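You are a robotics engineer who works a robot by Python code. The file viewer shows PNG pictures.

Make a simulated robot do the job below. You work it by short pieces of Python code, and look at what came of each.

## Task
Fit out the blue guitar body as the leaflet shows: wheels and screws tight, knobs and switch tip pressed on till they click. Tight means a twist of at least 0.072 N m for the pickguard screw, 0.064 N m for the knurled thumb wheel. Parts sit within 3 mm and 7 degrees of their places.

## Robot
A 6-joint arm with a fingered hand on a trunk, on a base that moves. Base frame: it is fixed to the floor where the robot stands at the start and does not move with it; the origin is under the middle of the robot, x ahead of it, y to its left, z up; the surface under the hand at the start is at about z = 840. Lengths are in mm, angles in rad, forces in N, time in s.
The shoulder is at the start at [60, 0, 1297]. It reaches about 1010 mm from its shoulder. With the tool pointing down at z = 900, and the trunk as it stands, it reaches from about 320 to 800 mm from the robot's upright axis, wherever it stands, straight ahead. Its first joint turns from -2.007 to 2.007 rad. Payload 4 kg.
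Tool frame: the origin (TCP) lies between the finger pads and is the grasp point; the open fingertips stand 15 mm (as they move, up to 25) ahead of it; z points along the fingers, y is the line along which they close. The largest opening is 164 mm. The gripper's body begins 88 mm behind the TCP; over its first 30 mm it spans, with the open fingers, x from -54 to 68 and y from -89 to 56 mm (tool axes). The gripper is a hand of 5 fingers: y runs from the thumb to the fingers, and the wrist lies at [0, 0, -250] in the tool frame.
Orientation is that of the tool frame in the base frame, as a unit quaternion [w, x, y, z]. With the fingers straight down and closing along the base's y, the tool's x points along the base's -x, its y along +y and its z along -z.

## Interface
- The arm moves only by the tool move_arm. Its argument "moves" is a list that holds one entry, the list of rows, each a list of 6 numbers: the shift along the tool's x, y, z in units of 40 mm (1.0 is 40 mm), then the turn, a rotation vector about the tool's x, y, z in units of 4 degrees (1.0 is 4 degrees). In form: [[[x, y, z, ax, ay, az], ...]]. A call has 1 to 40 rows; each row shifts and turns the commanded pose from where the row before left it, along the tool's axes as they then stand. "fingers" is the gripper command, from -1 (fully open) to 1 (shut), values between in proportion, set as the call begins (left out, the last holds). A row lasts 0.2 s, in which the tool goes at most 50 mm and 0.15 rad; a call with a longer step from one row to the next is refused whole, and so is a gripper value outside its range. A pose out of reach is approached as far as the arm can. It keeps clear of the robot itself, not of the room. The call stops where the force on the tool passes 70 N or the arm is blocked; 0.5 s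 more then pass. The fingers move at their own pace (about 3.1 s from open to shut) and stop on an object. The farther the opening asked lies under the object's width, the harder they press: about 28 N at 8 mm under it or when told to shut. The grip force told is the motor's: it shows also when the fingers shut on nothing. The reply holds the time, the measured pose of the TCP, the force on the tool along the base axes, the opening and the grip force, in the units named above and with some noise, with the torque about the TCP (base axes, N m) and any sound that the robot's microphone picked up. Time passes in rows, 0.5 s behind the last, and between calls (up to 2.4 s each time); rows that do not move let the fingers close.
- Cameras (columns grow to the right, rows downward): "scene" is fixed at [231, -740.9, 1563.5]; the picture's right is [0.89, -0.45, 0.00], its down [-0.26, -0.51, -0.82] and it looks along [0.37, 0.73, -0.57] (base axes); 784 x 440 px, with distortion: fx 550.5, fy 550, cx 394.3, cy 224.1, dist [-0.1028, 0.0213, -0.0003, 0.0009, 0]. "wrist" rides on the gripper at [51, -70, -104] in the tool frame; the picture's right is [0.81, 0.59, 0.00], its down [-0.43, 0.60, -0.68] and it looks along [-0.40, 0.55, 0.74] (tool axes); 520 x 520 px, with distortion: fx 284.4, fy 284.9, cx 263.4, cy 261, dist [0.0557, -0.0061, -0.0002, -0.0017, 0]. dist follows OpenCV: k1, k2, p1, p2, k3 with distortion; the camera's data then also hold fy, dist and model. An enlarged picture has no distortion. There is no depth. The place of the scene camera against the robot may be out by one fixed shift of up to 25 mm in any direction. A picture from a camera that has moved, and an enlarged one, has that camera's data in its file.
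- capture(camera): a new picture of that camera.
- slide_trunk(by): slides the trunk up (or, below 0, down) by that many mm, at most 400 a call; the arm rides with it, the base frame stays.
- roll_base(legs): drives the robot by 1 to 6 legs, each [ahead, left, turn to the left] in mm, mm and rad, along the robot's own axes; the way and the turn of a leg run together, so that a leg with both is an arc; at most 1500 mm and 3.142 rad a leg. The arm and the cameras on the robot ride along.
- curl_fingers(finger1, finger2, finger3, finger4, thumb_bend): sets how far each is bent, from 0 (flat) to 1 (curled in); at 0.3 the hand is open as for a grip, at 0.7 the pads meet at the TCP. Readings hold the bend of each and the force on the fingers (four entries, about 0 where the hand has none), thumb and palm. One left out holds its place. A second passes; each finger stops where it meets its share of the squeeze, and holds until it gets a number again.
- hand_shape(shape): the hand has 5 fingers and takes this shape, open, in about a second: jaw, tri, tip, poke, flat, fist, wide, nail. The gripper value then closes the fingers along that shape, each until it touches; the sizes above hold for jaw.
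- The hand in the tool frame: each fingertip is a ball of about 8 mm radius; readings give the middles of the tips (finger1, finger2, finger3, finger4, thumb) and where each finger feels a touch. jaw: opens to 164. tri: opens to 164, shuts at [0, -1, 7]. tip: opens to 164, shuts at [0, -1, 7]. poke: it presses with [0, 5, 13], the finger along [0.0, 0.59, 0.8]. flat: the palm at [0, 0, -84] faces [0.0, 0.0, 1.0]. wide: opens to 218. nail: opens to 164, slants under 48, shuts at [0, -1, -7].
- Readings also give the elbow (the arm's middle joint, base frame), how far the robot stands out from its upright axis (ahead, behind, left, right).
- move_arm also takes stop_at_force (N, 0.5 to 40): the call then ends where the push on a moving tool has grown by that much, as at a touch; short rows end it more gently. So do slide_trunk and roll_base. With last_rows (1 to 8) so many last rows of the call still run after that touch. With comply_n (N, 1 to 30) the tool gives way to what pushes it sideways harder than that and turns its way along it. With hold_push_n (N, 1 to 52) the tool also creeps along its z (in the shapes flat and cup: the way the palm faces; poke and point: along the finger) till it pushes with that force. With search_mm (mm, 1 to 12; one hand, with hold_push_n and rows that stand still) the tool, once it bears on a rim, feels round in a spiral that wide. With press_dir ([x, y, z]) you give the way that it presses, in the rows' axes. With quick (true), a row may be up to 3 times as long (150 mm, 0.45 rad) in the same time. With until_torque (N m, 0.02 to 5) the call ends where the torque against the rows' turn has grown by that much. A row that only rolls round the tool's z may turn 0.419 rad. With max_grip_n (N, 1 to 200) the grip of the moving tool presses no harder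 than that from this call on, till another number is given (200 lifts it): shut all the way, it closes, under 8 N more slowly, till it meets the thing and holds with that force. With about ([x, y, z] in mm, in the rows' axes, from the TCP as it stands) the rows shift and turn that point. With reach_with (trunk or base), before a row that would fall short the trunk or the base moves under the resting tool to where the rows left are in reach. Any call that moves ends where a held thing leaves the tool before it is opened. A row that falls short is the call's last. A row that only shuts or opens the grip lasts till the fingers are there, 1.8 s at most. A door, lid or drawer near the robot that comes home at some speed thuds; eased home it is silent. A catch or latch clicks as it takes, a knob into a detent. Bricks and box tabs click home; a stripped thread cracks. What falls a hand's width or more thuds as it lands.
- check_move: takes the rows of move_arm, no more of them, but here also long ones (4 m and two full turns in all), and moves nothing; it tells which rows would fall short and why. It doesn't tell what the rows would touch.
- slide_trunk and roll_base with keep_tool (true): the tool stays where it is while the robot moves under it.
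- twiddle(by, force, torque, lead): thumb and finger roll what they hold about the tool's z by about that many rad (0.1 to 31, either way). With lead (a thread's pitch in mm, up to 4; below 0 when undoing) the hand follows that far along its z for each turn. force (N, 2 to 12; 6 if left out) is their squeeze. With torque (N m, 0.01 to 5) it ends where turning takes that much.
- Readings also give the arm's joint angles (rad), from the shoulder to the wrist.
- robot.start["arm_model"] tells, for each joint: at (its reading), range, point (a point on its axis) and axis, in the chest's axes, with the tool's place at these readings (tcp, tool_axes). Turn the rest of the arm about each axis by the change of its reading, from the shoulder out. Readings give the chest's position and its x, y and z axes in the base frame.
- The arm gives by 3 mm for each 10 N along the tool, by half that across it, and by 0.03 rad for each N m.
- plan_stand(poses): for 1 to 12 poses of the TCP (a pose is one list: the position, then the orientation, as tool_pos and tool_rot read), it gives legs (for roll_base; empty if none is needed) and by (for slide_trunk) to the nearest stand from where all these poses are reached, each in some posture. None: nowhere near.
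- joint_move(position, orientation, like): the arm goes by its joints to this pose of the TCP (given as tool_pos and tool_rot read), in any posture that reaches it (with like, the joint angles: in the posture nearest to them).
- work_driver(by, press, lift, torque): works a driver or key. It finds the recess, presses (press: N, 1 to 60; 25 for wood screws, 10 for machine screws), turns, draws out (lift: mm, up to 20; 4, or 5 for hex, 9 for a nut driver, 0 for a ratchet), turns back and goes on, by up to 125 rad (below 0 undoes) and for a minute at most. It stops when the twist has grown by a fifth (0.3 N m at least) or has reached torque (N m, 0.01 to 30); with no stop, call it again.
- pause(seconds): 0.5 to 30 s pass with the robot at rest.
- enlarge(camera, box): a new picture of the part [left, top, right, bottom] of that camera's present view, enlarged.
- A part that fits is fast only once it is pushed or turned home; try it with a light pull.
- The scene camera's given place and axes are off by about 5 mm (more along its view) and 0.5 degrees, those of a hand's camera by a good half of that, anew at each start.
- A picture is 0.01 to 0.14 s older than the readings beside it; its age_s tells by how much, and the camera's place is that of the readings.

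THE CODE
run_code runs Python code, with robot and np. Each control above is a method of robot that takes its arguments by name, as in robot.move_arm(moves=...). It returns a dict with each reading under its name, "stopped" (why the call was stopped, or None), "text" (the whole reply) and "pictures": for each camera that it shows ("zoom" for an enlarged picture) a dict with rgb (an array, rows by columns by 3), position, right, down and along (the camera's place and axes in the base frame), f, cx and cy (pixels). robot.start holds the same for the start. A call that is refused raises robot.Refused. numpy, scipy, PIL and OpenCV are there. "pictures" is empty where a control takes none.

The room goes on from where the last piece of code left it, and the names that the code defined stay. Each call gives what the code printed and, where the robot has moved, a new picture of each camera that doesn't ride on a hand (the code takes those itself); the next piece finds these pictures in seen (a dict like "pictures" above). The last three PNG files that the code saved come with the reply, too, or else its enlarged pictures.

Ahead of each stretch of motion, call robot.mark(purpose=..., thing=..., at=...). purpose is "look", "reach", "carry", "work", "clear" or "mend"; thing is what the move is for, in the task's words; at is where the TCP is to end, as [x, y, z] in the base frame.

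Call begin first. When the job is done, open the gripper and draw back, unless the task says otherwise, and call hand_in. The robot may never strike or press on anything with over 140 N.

Request:
begin()

```text
The code runs in /workdir/runs/start0.
t: 0.0
tool_pos: [487.7, -227.5, 1173.8]
tool_rot: [-0.001, 0.0, 1.0, 0.0]
wrist_force: [1.2, -0.3, -0.6]
wrist_torque: [0.01, 0.0, -0.01]
finger_gap: 164.0
finger_force: 0.1
shape: jaw
bend: [0.3, 0.3, 0.3, 0.3, 0.3]
finger forces: [0.0, 0.1, 0.1, 0.0, 0.0, 0.1]
fingertips: [[85.3, -28.7, 6.3], [53.0, 72.6, 6.5], [-52.5, 73.3, 6.7], [-85.4, -27.8, 7.0], [-0.1, -90.5, 6.7]]
joint angles: [0.49, 0.269, 0.0, 1.918, 0.0, 0.956, -2.059]
elbow: [175.7, -62.5, 1627.3]
trunk travel left (down, up): [-825.0, 165.0]
robot x, y, heading: [-0.7, -1.4, -0.001]
stands out: [585.0, 308.0, 308.0, 326.0]
chest position: [1.1, -0.2, 1297.1]
chest axes: [[1.0, 0.0, -0.0011], [0.0, 1.0, -0.0001], [0.0011, 0.0001, 1.0]]
at 0 s; pictures: scene
```

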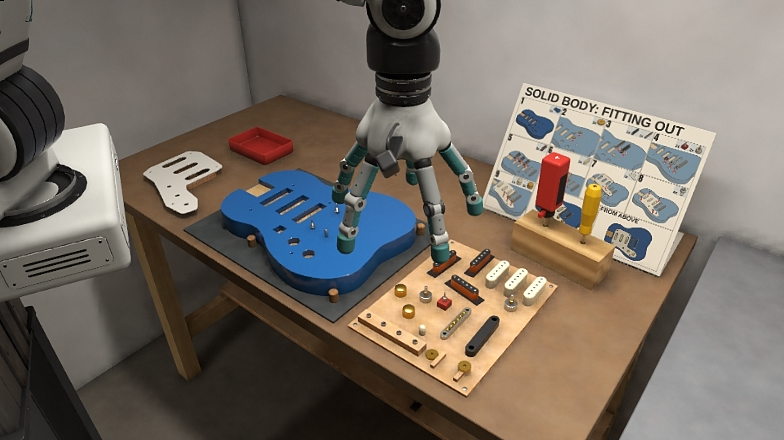

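```python
from PIL import Image
import os
print(robot.start.keys())
print({k:(v if k!='pictures' else None) for k,v in robot.start.items()})
def save(p,name):
    Image.fromarray(np.asarray(p['rgb']).astype(np.uint8)).save(name)
r=robot.enlarge(camera='scene',box=[480,75,720,280]); p=r['pictures']['zoom']; print({k:v for k,v in p.items() if k!='rgb'}, p['rgb'].shape); save(p,'a.png')
r=robot.enlarge(camera='scene',box=[340,230,570,400]); save(r['pictures']['zoom'],'b.png')
r=robot.capture(camera='wrist'); p=r['pictures']['wrist']; save(p,'c.png'); print({k:v for k,v in p.items() if k!='rgb'})
```

```text
dict_keys(['stopped', 'text', 't', 'tool_pos', 'tool_rot', 'wrist_force', 'wrist_torque', 'finger_gap', 'finger_force', 'shape', 'bend', 'finger forces', 'fingertips', 'joint angles', 'elbow', 'trunk travel left (down, up)', 'robot x, y, heading', 'stands out', 'chest position', 'chest axes', 'pictures', 'arm_model'])
{'stopped': None, 'text': 't: 0.0\ntool_pos: [487.7, -227.5, 1173.8]\ntool_rot: [-0.001, 0.0, 1.0, 0.0]\nwrist_force: [1.2, -0.3, -0.6]\nwrist_torque: [0.01, 0.0, -0.01]\nfinger_gap: 164.0\nfinger_force: 0.1\nshape: jaw\nbend: [0.3, 0.3, 0.3, 0.3, 0.3]\nfinger forces: [0.0, 0.1, 0.1, 0.0, 0.0, 0.1]\nfingertips: [[85.3, -28.7, 6.3], [53.0, 72.6, 6.5], [-52.5, 73.3, 6.7], [-85.4, -27.8, 7.0], [-0.1, -90.5, 6.7]]\njoint angles: [0.49, 0.269, 0.0, 1.918, 0.0, 0.956, -2.059]\nelbow: [175.7, -62.5, 1627.3]\ntrunk travel left (down, up): [-825.0, 165.0]\nrobot x, y, heading: [-0.7, -1.4, -0.001]\nstands out: [585.0, 308.0, 308.0, 326.0]\nchest position: [1.1, -0.2, 1297.1]\nchest axes: [[1.0, 0.0, -0.0011], [0.0, 1.0, -0.0001], [0.0011, 0.0001, 1.0]]', 't': 0.0, 'tool_pos': [487.7, -227.5, 1173.8], 'tool_rot': [-0.001, 0.0, 1.0, 0.0], 'wrist_force': [1.2, -0.3, -0.6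], 'wrist_torque': [0.01, 0.0, -0.01], 'finger_gap': 164.0, 'finger_force': 0.1, 'shape': 'jaw', 'bend': [0.3, 0.3, 0.3, 0.3, 0.3], 'finger forces': [0.0, 0.1, 0.1, 0.0, 0.0, 0.1], 'fingertips': [[85.3, -28.7, 6.3], [53.0, 72.6, 6.5], [-52.5, 73.3, 6.7], [-85.4, -27.8, 7.0], [-0.1, -90.5, 6.7]], 'joint angles': [0.49, 0.269, 0.0, 1.918, 0.0, 0.956, -2.059], 'elbow': [175.7, -62.5, 1627.3], 'trunk travel left (down, up)': [-825.0, 165.0], 'robot x, y, heading': [-0.7, -1.4, -0.001], 'stands out': [585.0, 308.0, 308.0, 326.0], 'chest position': [1.1, -0.2, 1297.1], 'chest axes': [[1.0, 0.0, -0.0011], [0.0, 1.0, -0.0001], [0.0011, 0.0001, 1.0]], 'pictures': None, 'arm_model': {'at': [0.48974, 0.26861, 0.0, 1.91724, -0.00035, 0.95557, -2.06019], 'range': [[-1.95477, 1.95477], [-0.31416, 2.70526], [0.0, 0.0], [0.03491, 2.56563], [-2.86234, 2.86234], [-1.41372, 1.41372], [-3.00197, 3.00197]], 'point': [[58.7, -0.1, -99.6], [58.6, -0.1, 0.4], [83.3, -13.4, 102.5], [174.0, -61.9, 330.3], [287.1, -122.2, 287.6], [485.4, -227.7, 129.1], [485.5, -227.8, 59.1]], 'axis': [[0.0011, 0.0001, -1.0], [0.4704, 0.8824, 0.0006], [0.0, 0.0, 0.0], [0.4704, 0.8824, 0.0006], [0.7213, -0.3841, -0.5763], [0.4703, 0.8825, 0.0003], [0.001, -0.0001, -1.0]], 'slides': [False, False, False, False, False, False, False], 'tcp': [485.6, -227.8, -120.9], 'tool_axes': [[-1.0, 0.0001, -0.001], [0.0001, 1.0, -0.0001], [0.001, -0.0001, -1.0]]}}
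{'position': array([ 231. , -740.9, 1563.5]), 'right': array([ 0.8927, -0.4506,  0.    ]), 'down': array([-0.2565, -0.5081, -0.8222]), 'along': array([ 0.3705,  0.734 , -0.5692]), 'f': 1142.3, 'cx': -49.5, 'cy': 322.7, 'age_s': 0.052} (443, 784, 3)
{'position': array([ 436.7, -296.6, 1279.2]), 'right': array([-8.091e-01,  5.876e-01,  4.000e-04]), 'down': array([0.4332, 0.5962, 0.676 ]), 'along': array([ 0.397 ,  0.5471, -0.737 ]), 'f': 284.4, 'cx': 263.4, 'cy': 261.0, 'fy': 284.9, 'dist': array([ 0.0557, -0.0061, -0.0002, -0.0017,  0.    ]), 'model': 'radial', 'age_s': 0.046}
at 0 s; pictures: a.png, b.png, c.png
```

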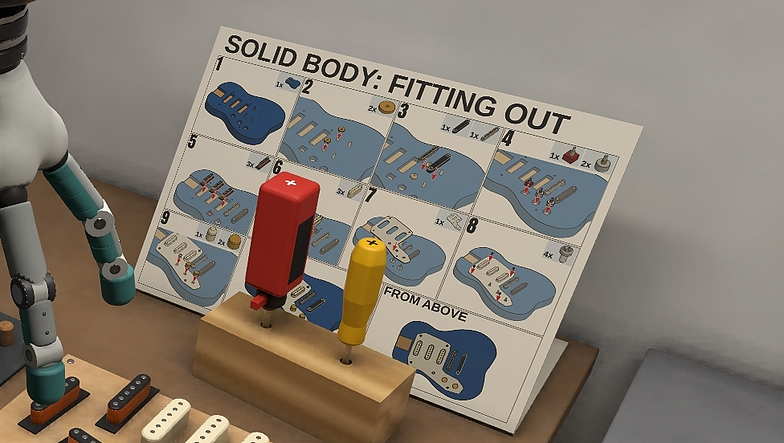

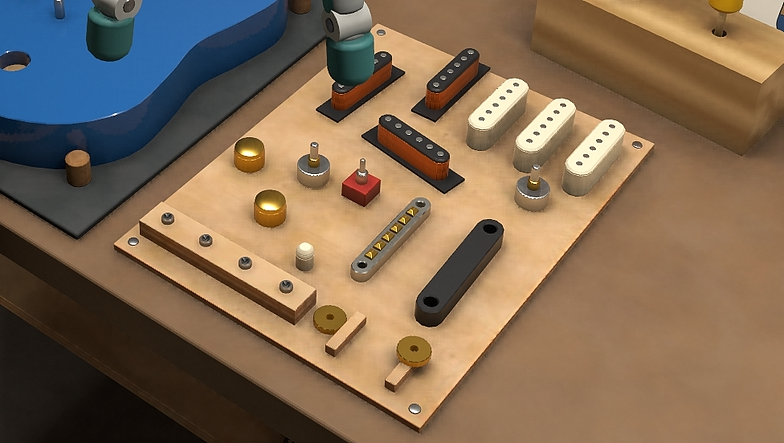

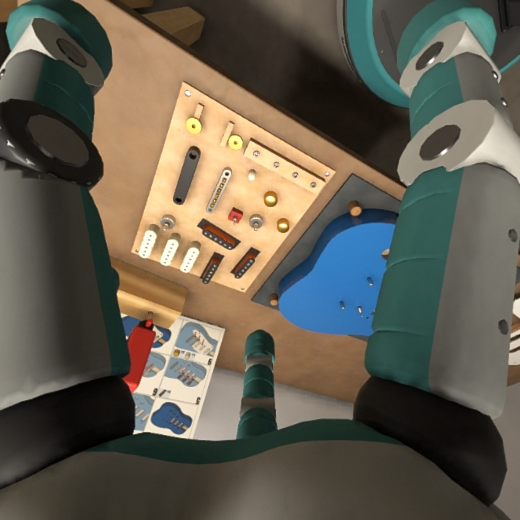

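```python
def zoom(cam,box,name=None):
    r=robot.enlarge(camera=cam,box=[int(b) for b in box]); p=r['pictures']['zoom']
    if name: save(p,name)
    return p
zoom('scene',[505,90,625,158],'a.png')
zoom('scene',[595,110,715,185],'b.png')
zoom('scene',[485,130,605,225],'c.png')
```

```text
at 0 s; pictures: a.png, b.png, c.png
```

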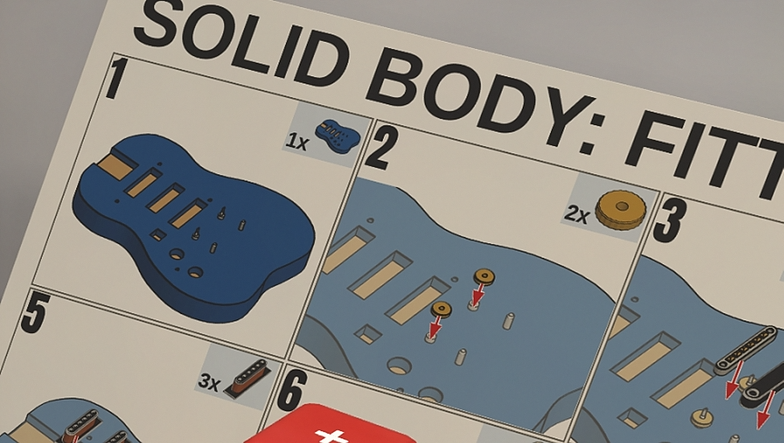

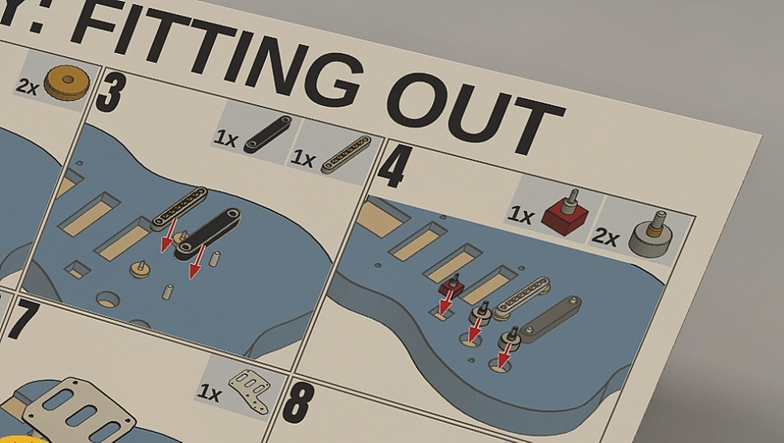

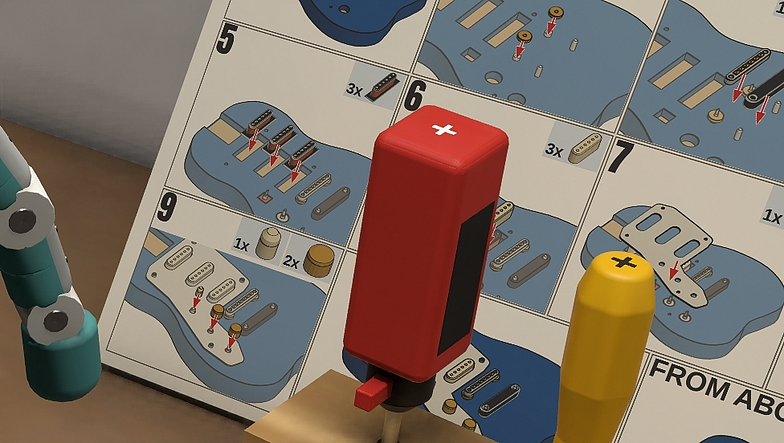

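```python
zoom('scene',[580,165,700,235],'a.png')
zoom('scene',[580,205,680,270],'b.png')
zoom('scene',[210,160,430,310],'c.png')
```

```text
at 0 s; pictures: a.png, b.png, c.png
```

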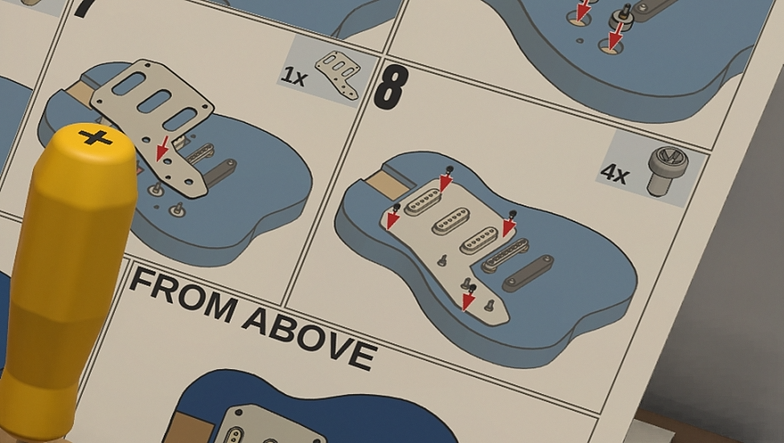

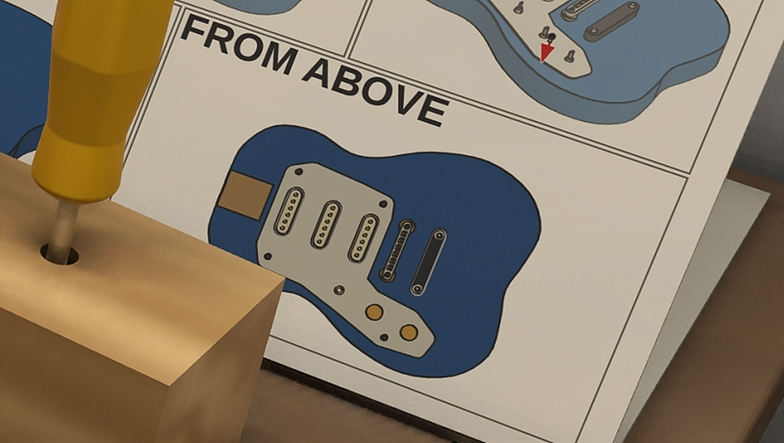

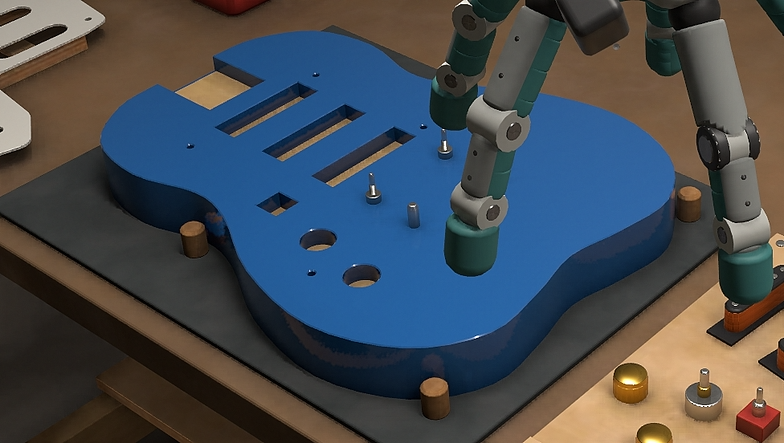

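```python
zoom('scene',[130,115,310,225],'a.png')
zoom('scene',[400,320,510,390],'b.png')
zoom('scene',[350,270,470,360],'c.png')
```

```text
at 0 s; pictures: a.png, b.png, c.png
```

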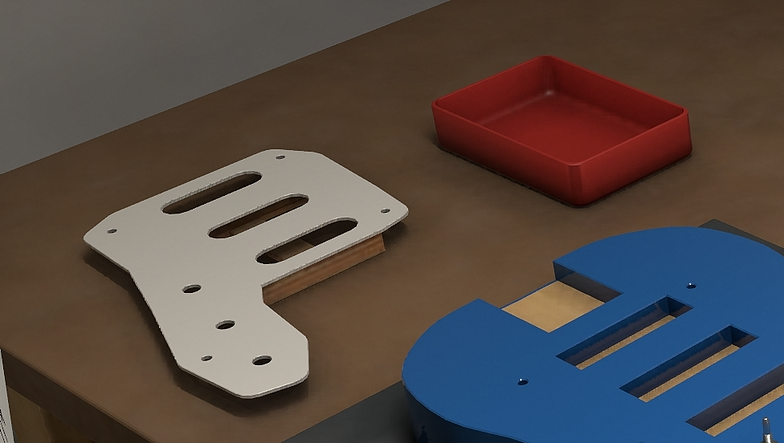

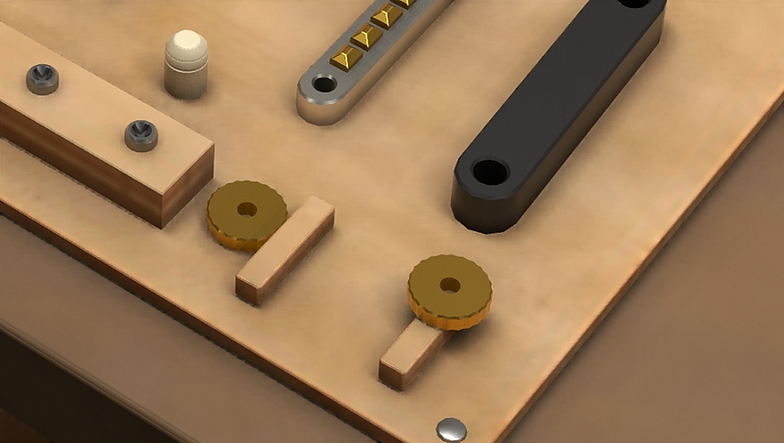

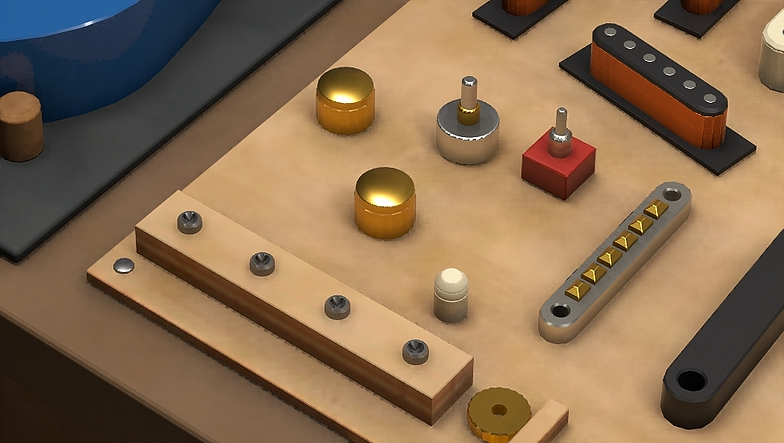

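```python
zoom('scene',[420,240,560,325],'a.png')
zoom('scene',[490,140,640,300],'b.png')
zoom('scene',[260,190,370,265],'c.png')
```

```text
at 0 s; pictures: a.png, b.png, c.png
```

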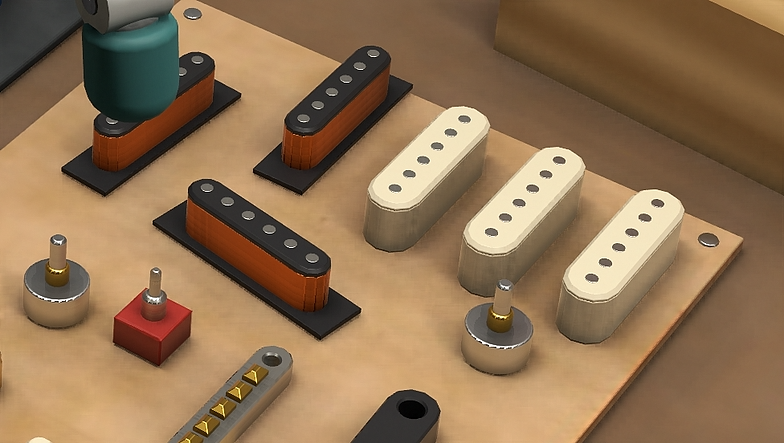

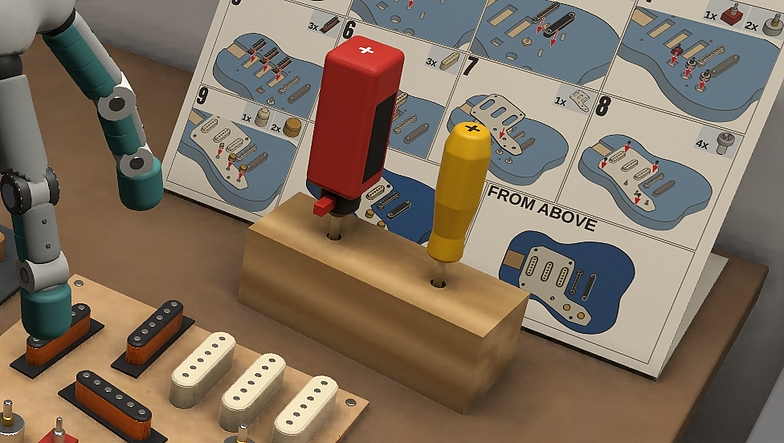

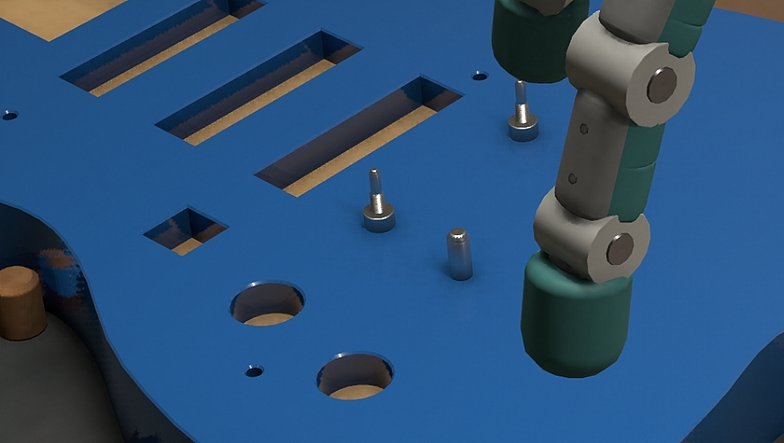

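```python
zoom('wrist',[120,70,345,295],'a.png')
zoom('wrist',[250,170,410,340],'b.png')
zoom('wrist',[100,270,260,440],'c.png')
```

```text
at 0 s; pictures: a.png, b.png, c.png
```

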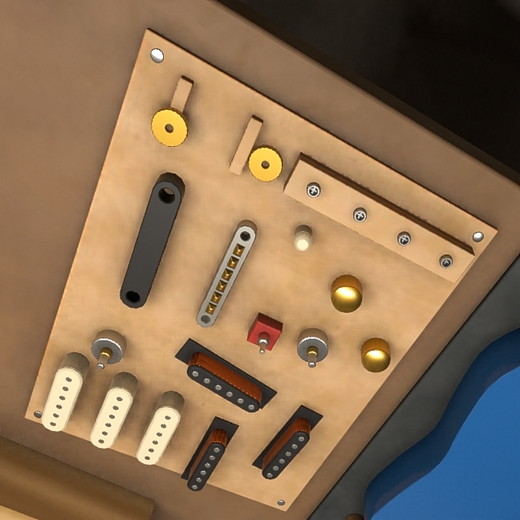

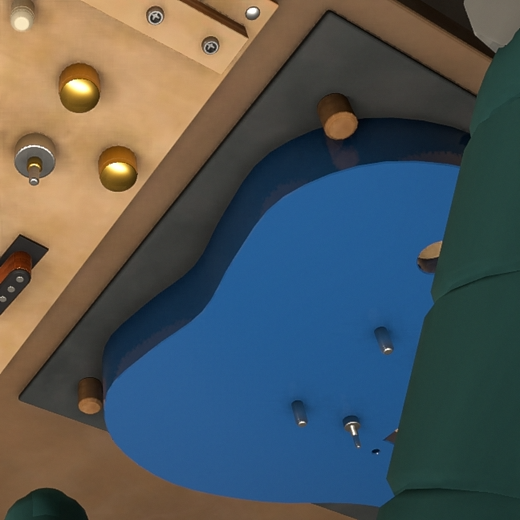

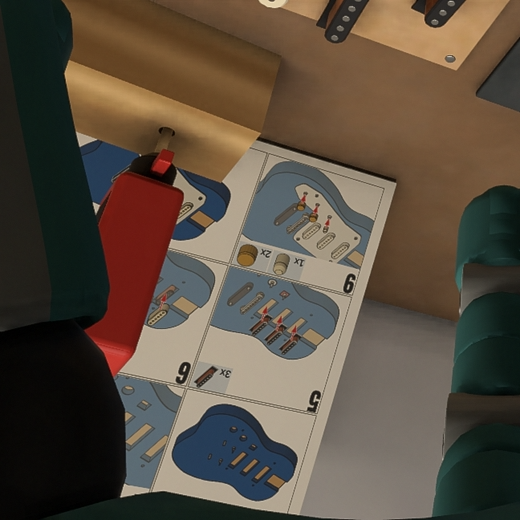

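```python
import cv2, pickle
from scipy.spatial.transform import Rotation as Rot
from scipy.optimize import least_squares
np.set_printoptions(precision=2,suppress=True,linewidth=160)
P={}
def camR(p): 
    R=np.array([p['right'],p['down'],p['along']],float).T
    u,s,vt=np.linalg.svd(R); return u@vt
def K(p): return np.array([[p['f'],0,p['cx']],[0,p.get('fy',p['f']),p['cy']],[0,0,1.]])
def ray(p,uv):
    uv=np.array(uv,float).reshape(-1,1,2)
    n=cv2.undistortPoints(uv,K(p),np.array(p.get('dist',np.zeros(5)),float)).reshape(-1,2)
    d=np.c_[n,np.ones(len(n))]@camR(p).T
    d/=np.linalg.norm(d,axis=1)[:,None]
    return d if len(d)>1 else d[0]
def proj(p,X):
    X=np.array(X,float).reshape(-1,3)
    Xc=(X-p['position'])@camR(p)
    uv,_=cv2.projectPoints(Xc.reshape(-1,1,3),np.zeros(3),np.zeros(3),K(p),np.array(p.get('dist',np.zeros(5)),float))
    uv=uv.reshape(-1,2)
    return uv if len(uv)>1 else uv[0]
def onz(p,uv,z):
    d=ray(p,uv); o=np.array(p['position'],float)
    if d.ndim==1: return o+d*(z-o[2])/d[2]
    return o+d*((z-o[2])/d[:,2])[:,None]
def tri(obs):
    A=np.zeros((3,3));b=np.zeros(3)
    for p,uv in obs:
        d=ray(p,uv);M=np.eye(3)-np.outer(d,d);A+=M;b+=M@p['position']
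    X=np.linalg.solve(A,b)
    res=[np.linalg.norm(np.cross(ray(p,uv),X-p['position'])) for p,uv in obs]
    return X,np.array(res)
P['s_tray']=zoom('scene',[340,230,570,400])
P['w_tray']=zoom('wrist',[120,70,345,295])
P['w_body']=zoom('wrist',[250,170,410,340])
P['s_body']=zoom('scene',[260,190,370,265])
for s,w in [((134,241),(478,236)),((415,408),(156,55)),((637,145),(38,414)),((381,33),(281,502)),((168,217),(446,262)),((286,286),(314,190)),((414,348),(169,128)),((330,317),(265,164)),((431,301),(166,191)),((361,265),(245,236))]:
    print(tri([(P['s_tray'],s),(P['w_tray'],w)]))
for s,w in [((457,234),(388,349)),((520,82),(358,445)),((479,76),(376,451))]:
    print(tri([(P['s_body'],s),(P['w_body'],w)]))
P['w_wheels']=zoom('wrist',[175,90,262,177],'a.png')
```

```text
(array([479.27, -82.24, 864.86]), array([6.44, 6.44]))
(array([ 583.5 , -279.13,  842.64]), array([7.6, 7.6]))
(array([ 892.85, -131.87,  818.3 ]), array([7.58, 7.58]))
(array([796.33, 100.34, 808.18]), array([8.48, 8.48]))
(array([503.69, -85.75, 879.46]), array([6.62, 6.62]))
(array([ 550.52, -169.04,  865.03]), array([7.57, 7.57]))
(array([ 602.28, -247.03,  854.9 ]), array([7.79, 7.79]))
(array([ 569.5 , -195.88,  851.16]), array([7.64, 7.64]))
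(array([ 631.67, -220.75,  857.51]), array([8.62, 8.62]))
(array([ 611.74, -165.98,  851.52]), array([7.56, 7.56]))
(array([495.09,  72.2 , 968.36]), array([2.57, 2.57]))
(array([ 527.75,   90.84, 1004.79]), array([1.11, 1.11]))
(array([529.65, 136.12, 980.8 ]), array([1.08, 1.08]))
at 0 s; pictures: a.png
```

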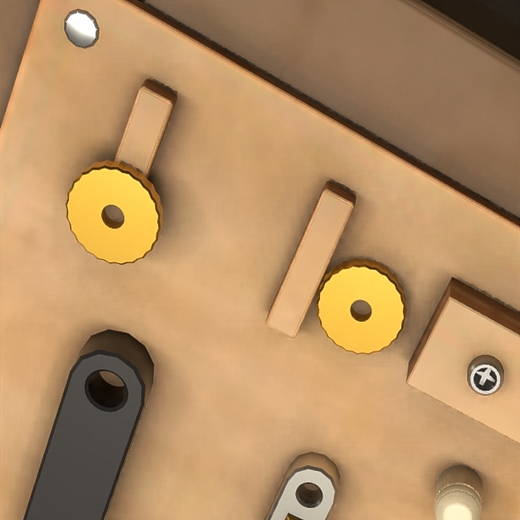

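```python
def q2R(q): return Rot.from_quat([q[1],q[2],q[3],q[0]]).as_matrix()
def R2q(R):
    x,y,z,w=Rot.from_matrix(R).as_quat(); return [w,x,y,z]
st=robot.start
R0=q2R(st['tool_rot']);p0=np.array(st['tool_pos'])
tips=np.array(st['fingertips'])@R0.T+p0
print(tips)
p=zoom('scene',[320,150,500,280]);P['s_hand']=p
im=np.ascontiguousarray(p['rgb']).copy()
for i,uv in enumerate(proj(p,tips)):
    cv2.circle(im,(int(round(uv[0])),int(round(uv[1]))),3,(255,0,0),-1);cv2.putText(im,str(i),(int(uv[0])+5,int(uv[1])),0,0.5,(255,255,0),1)
    print(uv)
Image.fromarray(im).save('a.png')
def topview(p,z,x0,x1,y0,y1,s=2.0):
    # picture: up = +x, left = +y
    W=int((y1-y0)*s);H=int((x1-x0)*s)
    u,v=np.meshgrid(np.arange(W),np.arange(H))
    X=np.c_[x1-v.ravel()/s,y1-u.ravel()/s,np.full(W*H,z)]
    uv=proj(p,X).astype(np.float32)
    return cv2.remap(np.asarray(p['rgb']),uv[:,0].reshape(H,W),uv[:,1].reshape(H,W),cv2.INTER_CUBIC)
def grid(im,x0,x1,y0,y1,s,step=50):
    im=im.copy()
    for x in np.arange(np.ceil(x0/step)*step,x1,step):
        v=int(round((x1-x)*s));cv2.line(im,(0,v),(12,v),(0,255,0),1);cv2.putText(im,'%d'%x,(14,v+4),0,0.4,(0,255,0),1)
    for y in np.arange(np.ceil(y0/step)*step,y1,step):
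        u=int(round((y1-y)*s));cv2.line(im,(u,0),(u,12),(0,255,0),1);cv2.putText(im,'%d'%y,(u-12,24),0,0.4,(0,255,0),1)
    return im
P['s0']=robot.capture(camera='scene')['pictures']['scene']
P['w0']=robot.capture(camera='wrist')['pictures']['wrist']
Image.fromarray(grid(topview(P['s0'],843,400,1100,-400,900,1.0),400,1100,-400,900,1.0)).save('b.png')
Image.fromarray(grid(topview(P['w0'],843,400,1100,-400,900,1.0),400,1100,-400,900,1.0)).save('c.png')
```

```text
[[ 402.39 -256.2  1167.67]
 [ 434.69 -154.9  1167.41]
 [ 540.19 -154.2  1167.  ]
 [ 573.09 -255.3  1166.63]
 [ 487.79 -318.   1167.1 ]]
[148.87 354.76]
[128.34 190.67]
[366.49 128.31]
[566.2  231.27]
[452.68 386.4 ]
at 0 s; pictures: a.png, b.png, c.png
```

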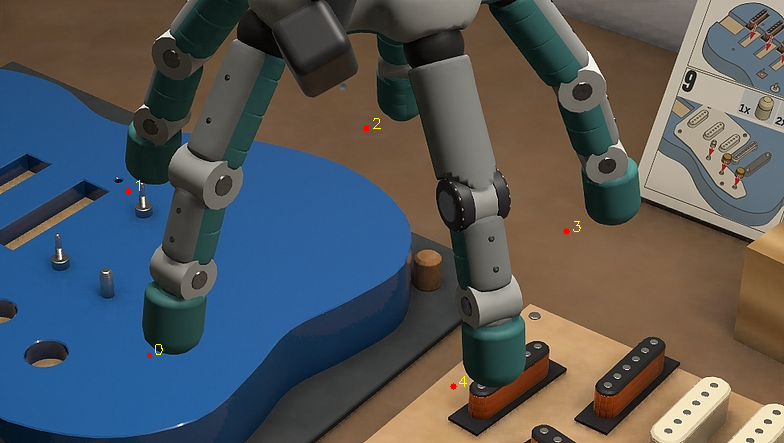

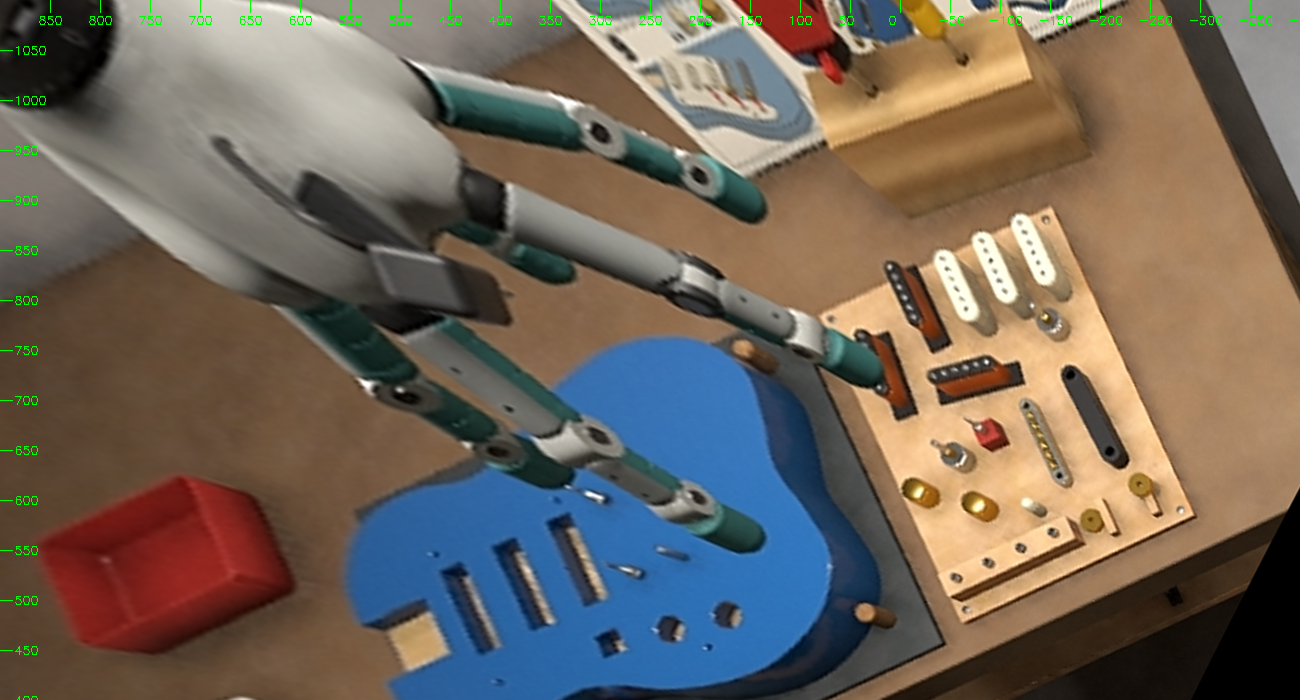

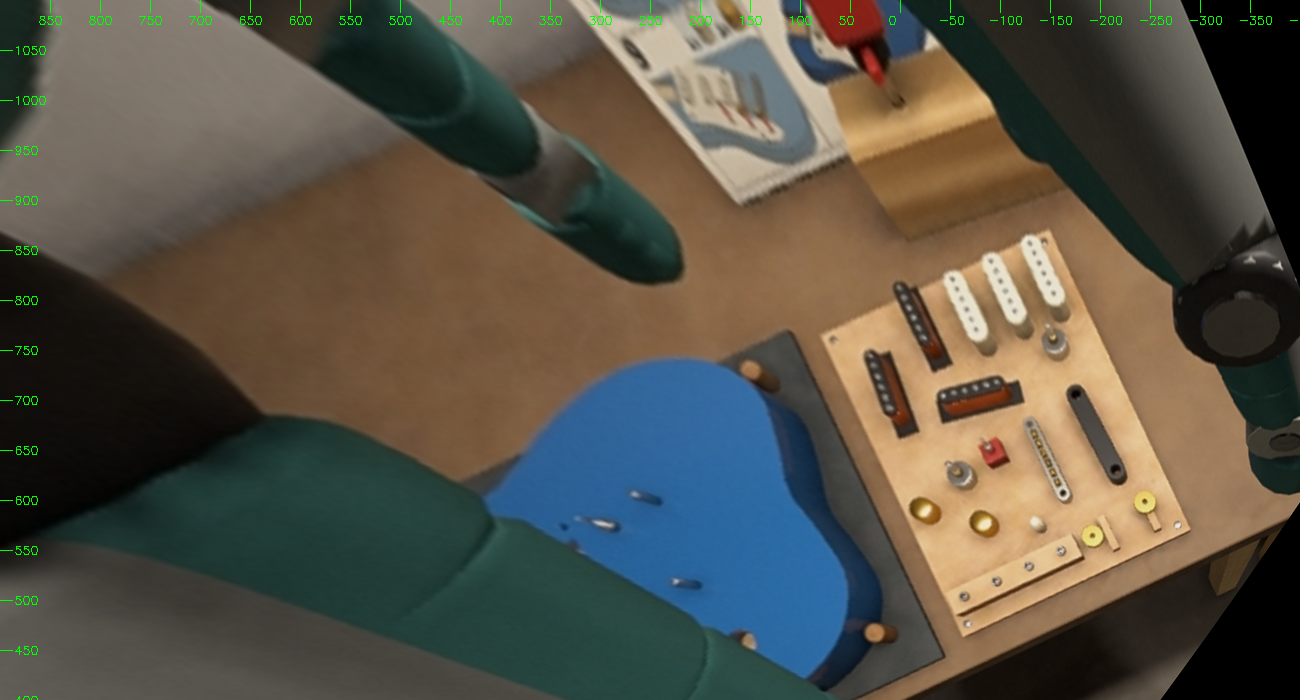

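```python
zoom('scene',[0,100,450,440],'a.png')
zoom('wrist',[60,0,460,260],'b.png')
def Rpsi(psi):
    return Rot.from_euler('z',psi,degrees=True).as_matrix()@np.diag([-1.,1,-1])
def pose(p,psi): return [float(a) for a in p]+[float(a) for a in R2q(Rpsi(psi))]
print(onz(P['s0'],[(122,204),(282,95),(697,236),(560,439),(470,398),(347,328)],840))
print(onz(P['s0'],[(185,380),(200,372)],0))
print(onz(P['s0'],[(557,158),(593,188)],1060), onz(P['s0'],[(546,223),(583,241)],910))
print(onz(P['s0'],[(183,170)],860))
print(robot.plan_stand(poses=[pose([822,-145,860],25),pose([600,-245,850],25),pose([330,620,860],25),pose([520,200,900],25)]))
print(robot.plan_stand(poses=[pose([822,-145,860],25),pose([600,-245,850],25),pose([330,620,860],25),pose([520,200,900],25),pose([900,-40,1030],25),pose([900,-40,1130],25)]))
```

```text
[[ 132.17  578.74  840.  ]
 [ 709.01 1090.67  840.  ]
 [1302.75 -165.47  840.  ]
 [ 668.19 -425.71  840.  ]
 [ 589.59 -298.77  840.  ]
 [ 475.12  -66.07  840.  ]]
[[130.47 733.59   0.  ]
 [187.73 747.59   0.  ]]
[[ 947.49  -31.7  1060.  ]
 [ 929.6  -150.82 1060.  ]] [[ 943.46  -38.58  910.  ]
 [ 969.33 -123.45  910.  ]]
[299.63 647.11 860.  ]
{'stopped': None, 'text': 'legs: [[225.0, 75.0, 0.0]]\nby: 0.0', 'legs': [[225.0, 75.0, 0.0]], 'by': 0.0, 'pictures': {}}
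{'stopped': None, 'text': 'legs: [[225.0, 75.0, 0.0]]\nby: 0.0', 'legs': [[225.0, 75.0, 0.0]], 'by': 0.0, 'pictures': {}}
at 0 s; pictures: scene, a.png, b.png
```

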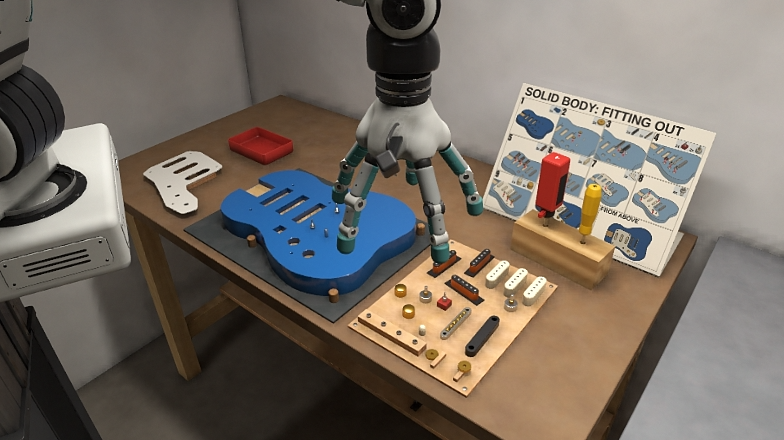

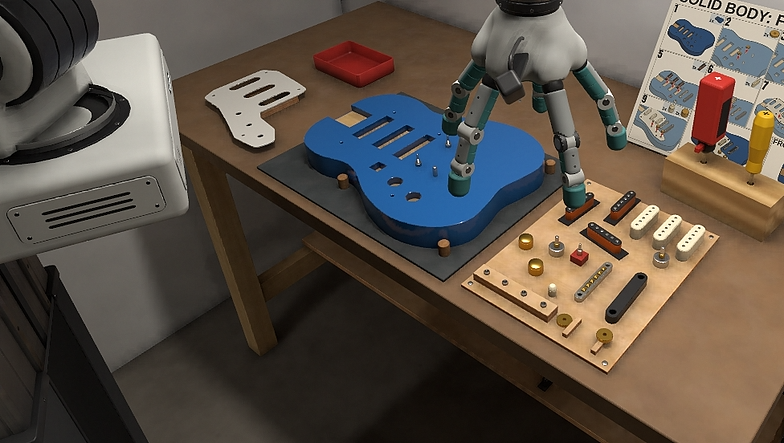

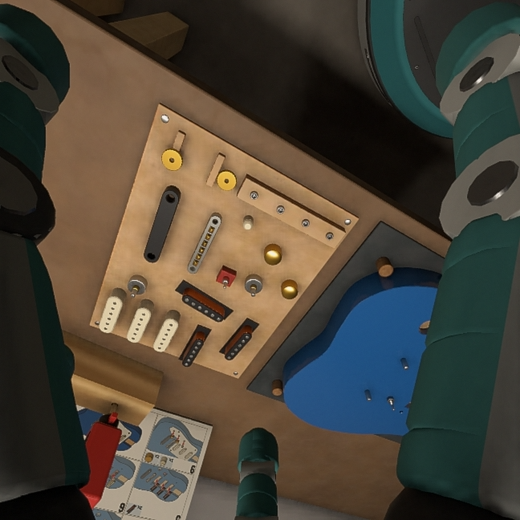

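```python
import copy
def shifted(p,t,rv=np.zeros(3)):
    q=dict(p);Rr=Rot.from_rotvec(rv).as_matrix()
    q['position']=np.array(p['position'])+t
    for k in('right','down','along'): q[k]=Rr@np.array(p[k])
    return q
pairs=[((134,241),(478,236)),((415,408),(156,55)),((637,145),(38,414)),((381,33),(281,502))]
tipobs=[(175,328),(153,160),(398,100),(611,200),(494,358)]
def f(x):
    t,rv,z=x[:3],x[3:6],x[6]
    r=[]
    for s,w in pairs:
        r+=list((onz(shifted(P['s_tray'],t,rv),s,z)-onz(P['w_tray'],w,z))[:2]/1.5)
    r+=list(((proj(shifted(P['s_hand'],t,rv),tips)-tipobs)/4).ravel())
    r+=list(rv/0.009)+[(z-846)/5]
    return r
s=least_squares(f,[0,0,0,0,0,0,846.]);print(s.x,np.degrees(s.x[3:6]),np.array(s.fun))
sc_t,sc_r=s.x[:3],s.x[3:6]
S=lambda p:shifted(p,sc_t,sc_r)
print('nails',onz(P['w_tray'],[w for s_,w in pairs],s.x[6]))
for s_,w in [((457,234),(388,349)),((520,82),(358,445)),((479,76),(376,451))]:
    print(tri([(S(P['s_body']),s_),(P['w_body'],w)]))
print(onz(S(P['s_body']),[(379,222),(523,132),(459,273),(267,303),(355,376),(186,231),(254,371),(10,115),(479,76)],888))
print(onz(S(P['s0']),[(546,223),(583,241)],910),onz(S(P['s0']),[(183,170)],860))
```

```text
[ -1.52  12.26 -28.89   0.01  -0.     0.01 850.13] [ 0.66 -0.12  0.42] [ 0.95 -0.34 -0.38  0.45 -0.35  0.12  0.05 -0.48  0.44 -0.62  0.34  0.47  0.41  0.1  -0.67  0.7  -0.15 -0.02  1.28 -0.23  0.81  0.83]
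nails [[ 475.48  -70.27  850.13]
 [ 573.45 -277.43  850.13]
 [ 851.57 -145.69  850.13]
 [ 754.71   61.85  850.13]]
(array([504.92, 140.82, 913.26]), array([0.79, 0.79]))
(array([555.74, 210.63, 920.84]), array([0.73, 0.73]))
(array([555.3 , 255.35, 899.03]), array([1.03, 1.03]))
[[494.18 194.38 888.  ]
 [561.38 226.45 888.  ]
 [508.54 152.23 888.  ]
 [443.59 164.96 888.  ]
 [456.97 112.11 888.  ]
 [431.36 219.6  888.  ]
 [427.87 129.75 888.  ]
 [394.7  323.2  888.  ]
 [560.82 270.58 888.  ]]
[[ 916.85  -35.08  910.  ]
 [ 941.54 -118.1   910.  ]] [288.24 641.91 860.  ]
at 0 s; pictures: none, as the robot has not moved
```

```python
T={'drv':([917,-35,1030],25),'drvup':([917,-35,1130],25),'cov':([822,-145,860],25),'wh':([565,-192,850],-65),'pg':([288,642,860],25),'hole':([428,130,900],25),'holedrv':([428,130,1060],25),'scr':([495,-65,1030],25),'pot':([457,112,895],25)}
for b in [(140,-60),(150,-100),(130,-80)]:
    print(b)
    for k,(p,psi) in T.items():
        r=robot.plan_stand(poses=[pose(np.array(p)-[b[0],b[1],0],psi)])
        print('  ',k,round(np.hypot(p[0]-b[0],p[1]-b[1])),r['text'].replace('\n',' '))
```

```text
(140, -60)
   drv 777 legs: [[150.0, 0.0, 0.0]] by: 0.0
   drvup 777 legs: [[150.0, 0.0, 0.0]] by: 0.0
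   cov 687 legs: [[75.0, 0.0, 0.0]] by: 0.0
   wh 445 legs: [] by: 0.0
   pg 717 legs: [[0.0, 150.0, 0.0]] by: 0.0
   hole 345 legs: [] by: 0.0
   holedrv 345 legs: [] by: 0.0
   scr 355 legs: [] by: 0.0
   pot 361 legs: [] by: 0.0
(150, -100)
   drv 770 legs: [[150.0, 0.0, 0.0]] by: 0.0
   drvup 770 legs: [[150.0, 0.0, 0.0]] by: 0.0
   cov 674 legs: [[75.0, 0.0, 0.0]] by: 0.0
   wh 425 legs: [] by: 0.0
   pg 755 legs: [[0.0, 150.0, 0.0]] by: -100.0
   hole 361 legs: [] by: 0.0
   holedrv 361 legs: [] by: 0.0
   scr 347 legs: [] by: 100.0
   pot 373 legs: [] by: 0.0
(130, -80)
   drv 788 legs: [[150.0, 0.0, 0.0]] by: 0.0
   drvup 788 legs: [[150.0, 0.0, 0.0]] by: 0.0
   cov 695 legs: [[75.0, 0.0, 0.0]] by: 0.0
   wh 449 legs: [] by: 0.0
   pg 739 legs: [[0.0, 150.0, 0.0]] by: 0.0
   hole 365 legs: [] by: 0.0
   holedrv 365 legs: [] by: 0.0
   scr 365 legs: [] by: 0.0
   pot 379 legs: [] by: 0.0
at 0 s; pictures: scene
```

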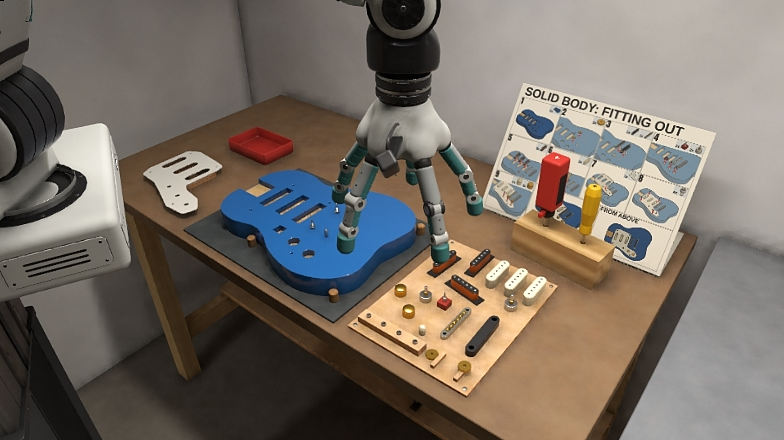

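```python
am=robot.start['arm_model']
def fk(q):
    R=np.eye(3);t=np.zeros(3)
    for i in range(7):
        if i==2: continue
        Ri=Rot.from_rotvec(np.array(am['axis'][i])*(q[i]-am['at'][i])).as_matrix();pt=np.array(am['point'][i])
        t=R@(pt-Ri@pt)+t;R=R@Ri
    return R@np.array(am['tcp'])+t,R@np.array(am['tool_axes']).T
def ik(p,R,chest=(0,0,1297),q0=None):
    p=np.array(p,float)-chest
    a=np.arctan2(p[1],p[0]);psi=np.arctan2(-R[0,1],R[1,1])
    q7=(a-psi-1.569+np.pi)%(2*np.pi)-np.pi
    q0=np.array([-a,0.6,0,1.5,0,1.0,q7]) if q0 is None else q0
    def f(q):
        pp,RR=fk(q);return np.r_[pp-p,300*Rot.from_matrix(RR@R.T).as_rotvec(),q[2]]
    s=least_squares(f,q0);return s.x,np.abs(s.fun).max()
def rows_to(cur_p,cur_R,p,R,step=45,ang=0.14,n=None):
    d=np.array(p,float)-cur_p;rv=Rot.from_matrix(cur_R.T@R).as_rotvec()
    if n is None: n=max(1,int(np.ceil(max(np.linalg.norm(d)/step,np.linalg.norm(rv)/ang))))
    rows=[];Rk=cur_R
    for k in range(n):
        rows.append([float(a) for a in np.r_[Rk.T@d/n/40,np.degrees(rv/n)/4]]);Rk=Rk@Rot.from_rotvec(rv/n).as_matrix()
    return rows
b=(140,-70)
for k,(p,psi) in T.items():
    q,e=ik(p,Rpsi(psi),chest=(b[0],b[1],1297))
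    rows=rows_to(p0,R0,np.array(p)-[b[0],b[1],0],Rpsi(psi),n=1)
    print(k,q,round(e,2),robot.check_move(moves=[rows])['text'][:400])
```

```text
drv [-0.05  1.13 -0.    0.87 -0.    1.14 -1.96] 0.0 every row is in reach
fingertips at the last pose, as now bent (base frame): [[711.0, -27.0, 1025.0], [698.0, 79.0, 1025.0], [794.0, 123.0, 1025.0], [865.0, 45.0, 1025.0], [815.0, -47.0, 1025.0]]
drvup [-0.05  1.01 -0.    0.83 -0.    1.3  -1.96] 0.0 every row is in reach
fingertips at the last pose, as now bent (base frame): [[711.0, -27.0, 1125.0], [697.0, 79.0, 1125.0], [794.0, 123.0, 1125.0], [865.0, 45.0, 1125.0], [814.0, -47.0, 1125.0]]
cov [ 0.12  1.18  0.    1.28 -0.    0.69 -2.13] 0.0 every row is in reach
fingertips at the last pose, as now bent (base frame): [[617.0, -137.0, 855.0], [603.0, -31.0, 855.0], [699.0, 13.0, 855.0], [771.0, -65.0, 855.0], [720.0, -157.0, 855.0]]
wh [ 0.32  0.87  0.    2.14 -0.    0.13 -0.75] 0.0 every row is in reach
fingertips at the last pose, as now bent (base frame): [[364.0, -57.0, 844.0], [469.0, -43.0, 844.0], [513.0, -139.0, 845.0], [435.0, -211.0, 844.0], [343.0, -160.0, 844.0]]
pg [-1.45  1.47 -0.    0.66  0.    1.01 -0.56] 0.0 every row is in reach
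fingertips at the last pose, as now bent (base frame): [[83.0, 651.0, 854.0], [69.0, 756.0, 853.0], [165.0, 800.0, 854.0], [237.0, 722.0, 854.0], [186.0, 630.0, 854.0]]
hole [-0.72  0.66  0.    2.44  0.01  0.05 -1.3 ] 0.0 every row is in reach
fingertips at the last pose, as now bent (base frame): [[223.0, 139.0, 894.0], [209.0, 244.0, 894.0], [305.0, 288.0, 894.0], [377.0, 210.0, 894.0], [326.0, 118.0, 894.0]]
holedrv [-0.72  0.1  -0.    2.53  0.    0.51 -1.29] 0.0 every row is in reach
fingertips at the last pose, as now bent (base frame): [[222.0, 139.0, 1054.0], [209.0, 244.0, 1054.0], [305.0, 288.0, 1054.0], [376.0, 210.0, 1054.0], [325.0, 118.0, 1054.0]]
scr [-0.02  0.19 -0.    2.56 -0.    0.4  -1.99] 0.0 every row is in reach
fingertips at the last pose, as now bent (base frame): [[289.0, -56.0, 1024.0], [276.0, 49.0, 1024.0], [372.0, 93.0, 1024.0], [443.0, 15.0, 1024.0], [393.0, -77.0, 1024.0]]
pot [-0.61  0.68 -0.    2.4   0.01  0.06 -1.4 ] 0.0 every row is in reach
fingertips at the last pose, as now bent (base frame): [[252.0, 121.0, 889.0], [238.0, 226.0, 889.0], [334.0, 270.0, 889.0], [406.0, 192.0, 889.0], [355.0, 100.0, 889.0]]
at 0 s; pictures: scene
```

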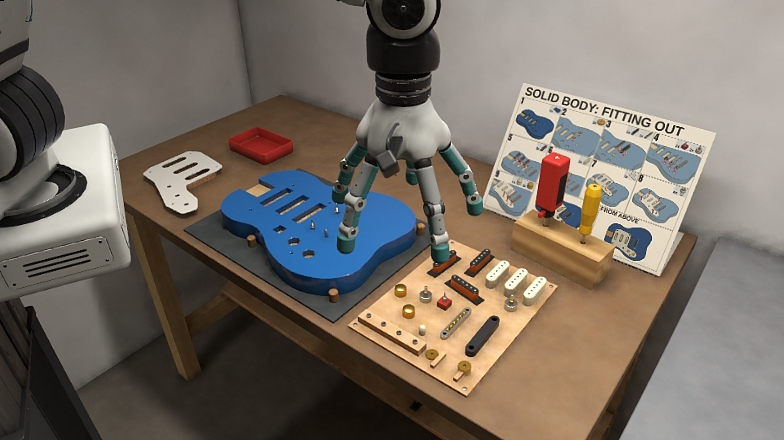

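```python
P['s_pg']=zoom('scene',[120,145,250,218],'a.png')
P['s_drv']=zoom('scene',[490,170,620,243],'b.png')
P['s_drv2']=zoom('scene',[490,140,620,213])
P['s_b1']=zoom('scene',[235,180,365,253])
P['s_b2']=zoom('scene',[240,205,370,278])
P['s_t1']=zoom('scene',[345,290,475,363])
P['s_t2']=zoom('scene',[385,320,515,393])
P['s_t3']=zoom('scene',[430,245,560,318])
P['s_t4']=zoom('scene',[380,235,510,308])
P['s_t5']=zoom('scene',[410,290,540,363])
for z in (1130,1160,1190):
    print(z,onz(S(P['s0']),[(106,125),(122,213),(0,245),(55,190)],z))
print(onz(S(P['s0']),[(128,262)],1080))
P['w_drv']=zoom('wrist',[105,290,195,380],'c.png')
```

```text
1130 [[ 157.19  349.83 1130.  ]
 [ 166.8     3.45 1130.  ]
 [   8.72   -3.26 1130.  ]
 [  74.39  122.31 1130.  ]]
1160 [[ 162.55  269.87 1160.  ]
 [ 171.44  -50.83 1160.  ]
 [  25.09  -57.04 1160.  ]
 [  85.89   59.21 1160.  ]]
1190 [[ 167.91  189.91 1190.  ]
 [ 176.09 -105.12 1190.  ]
 [  41.45 -110.82 1190.  ]
 [  97.39   -3.88 1190.  ]]
[ 158.38  -44.62 1080.  ]
at 0 s; pictures: a.png, b.png, c.png
```

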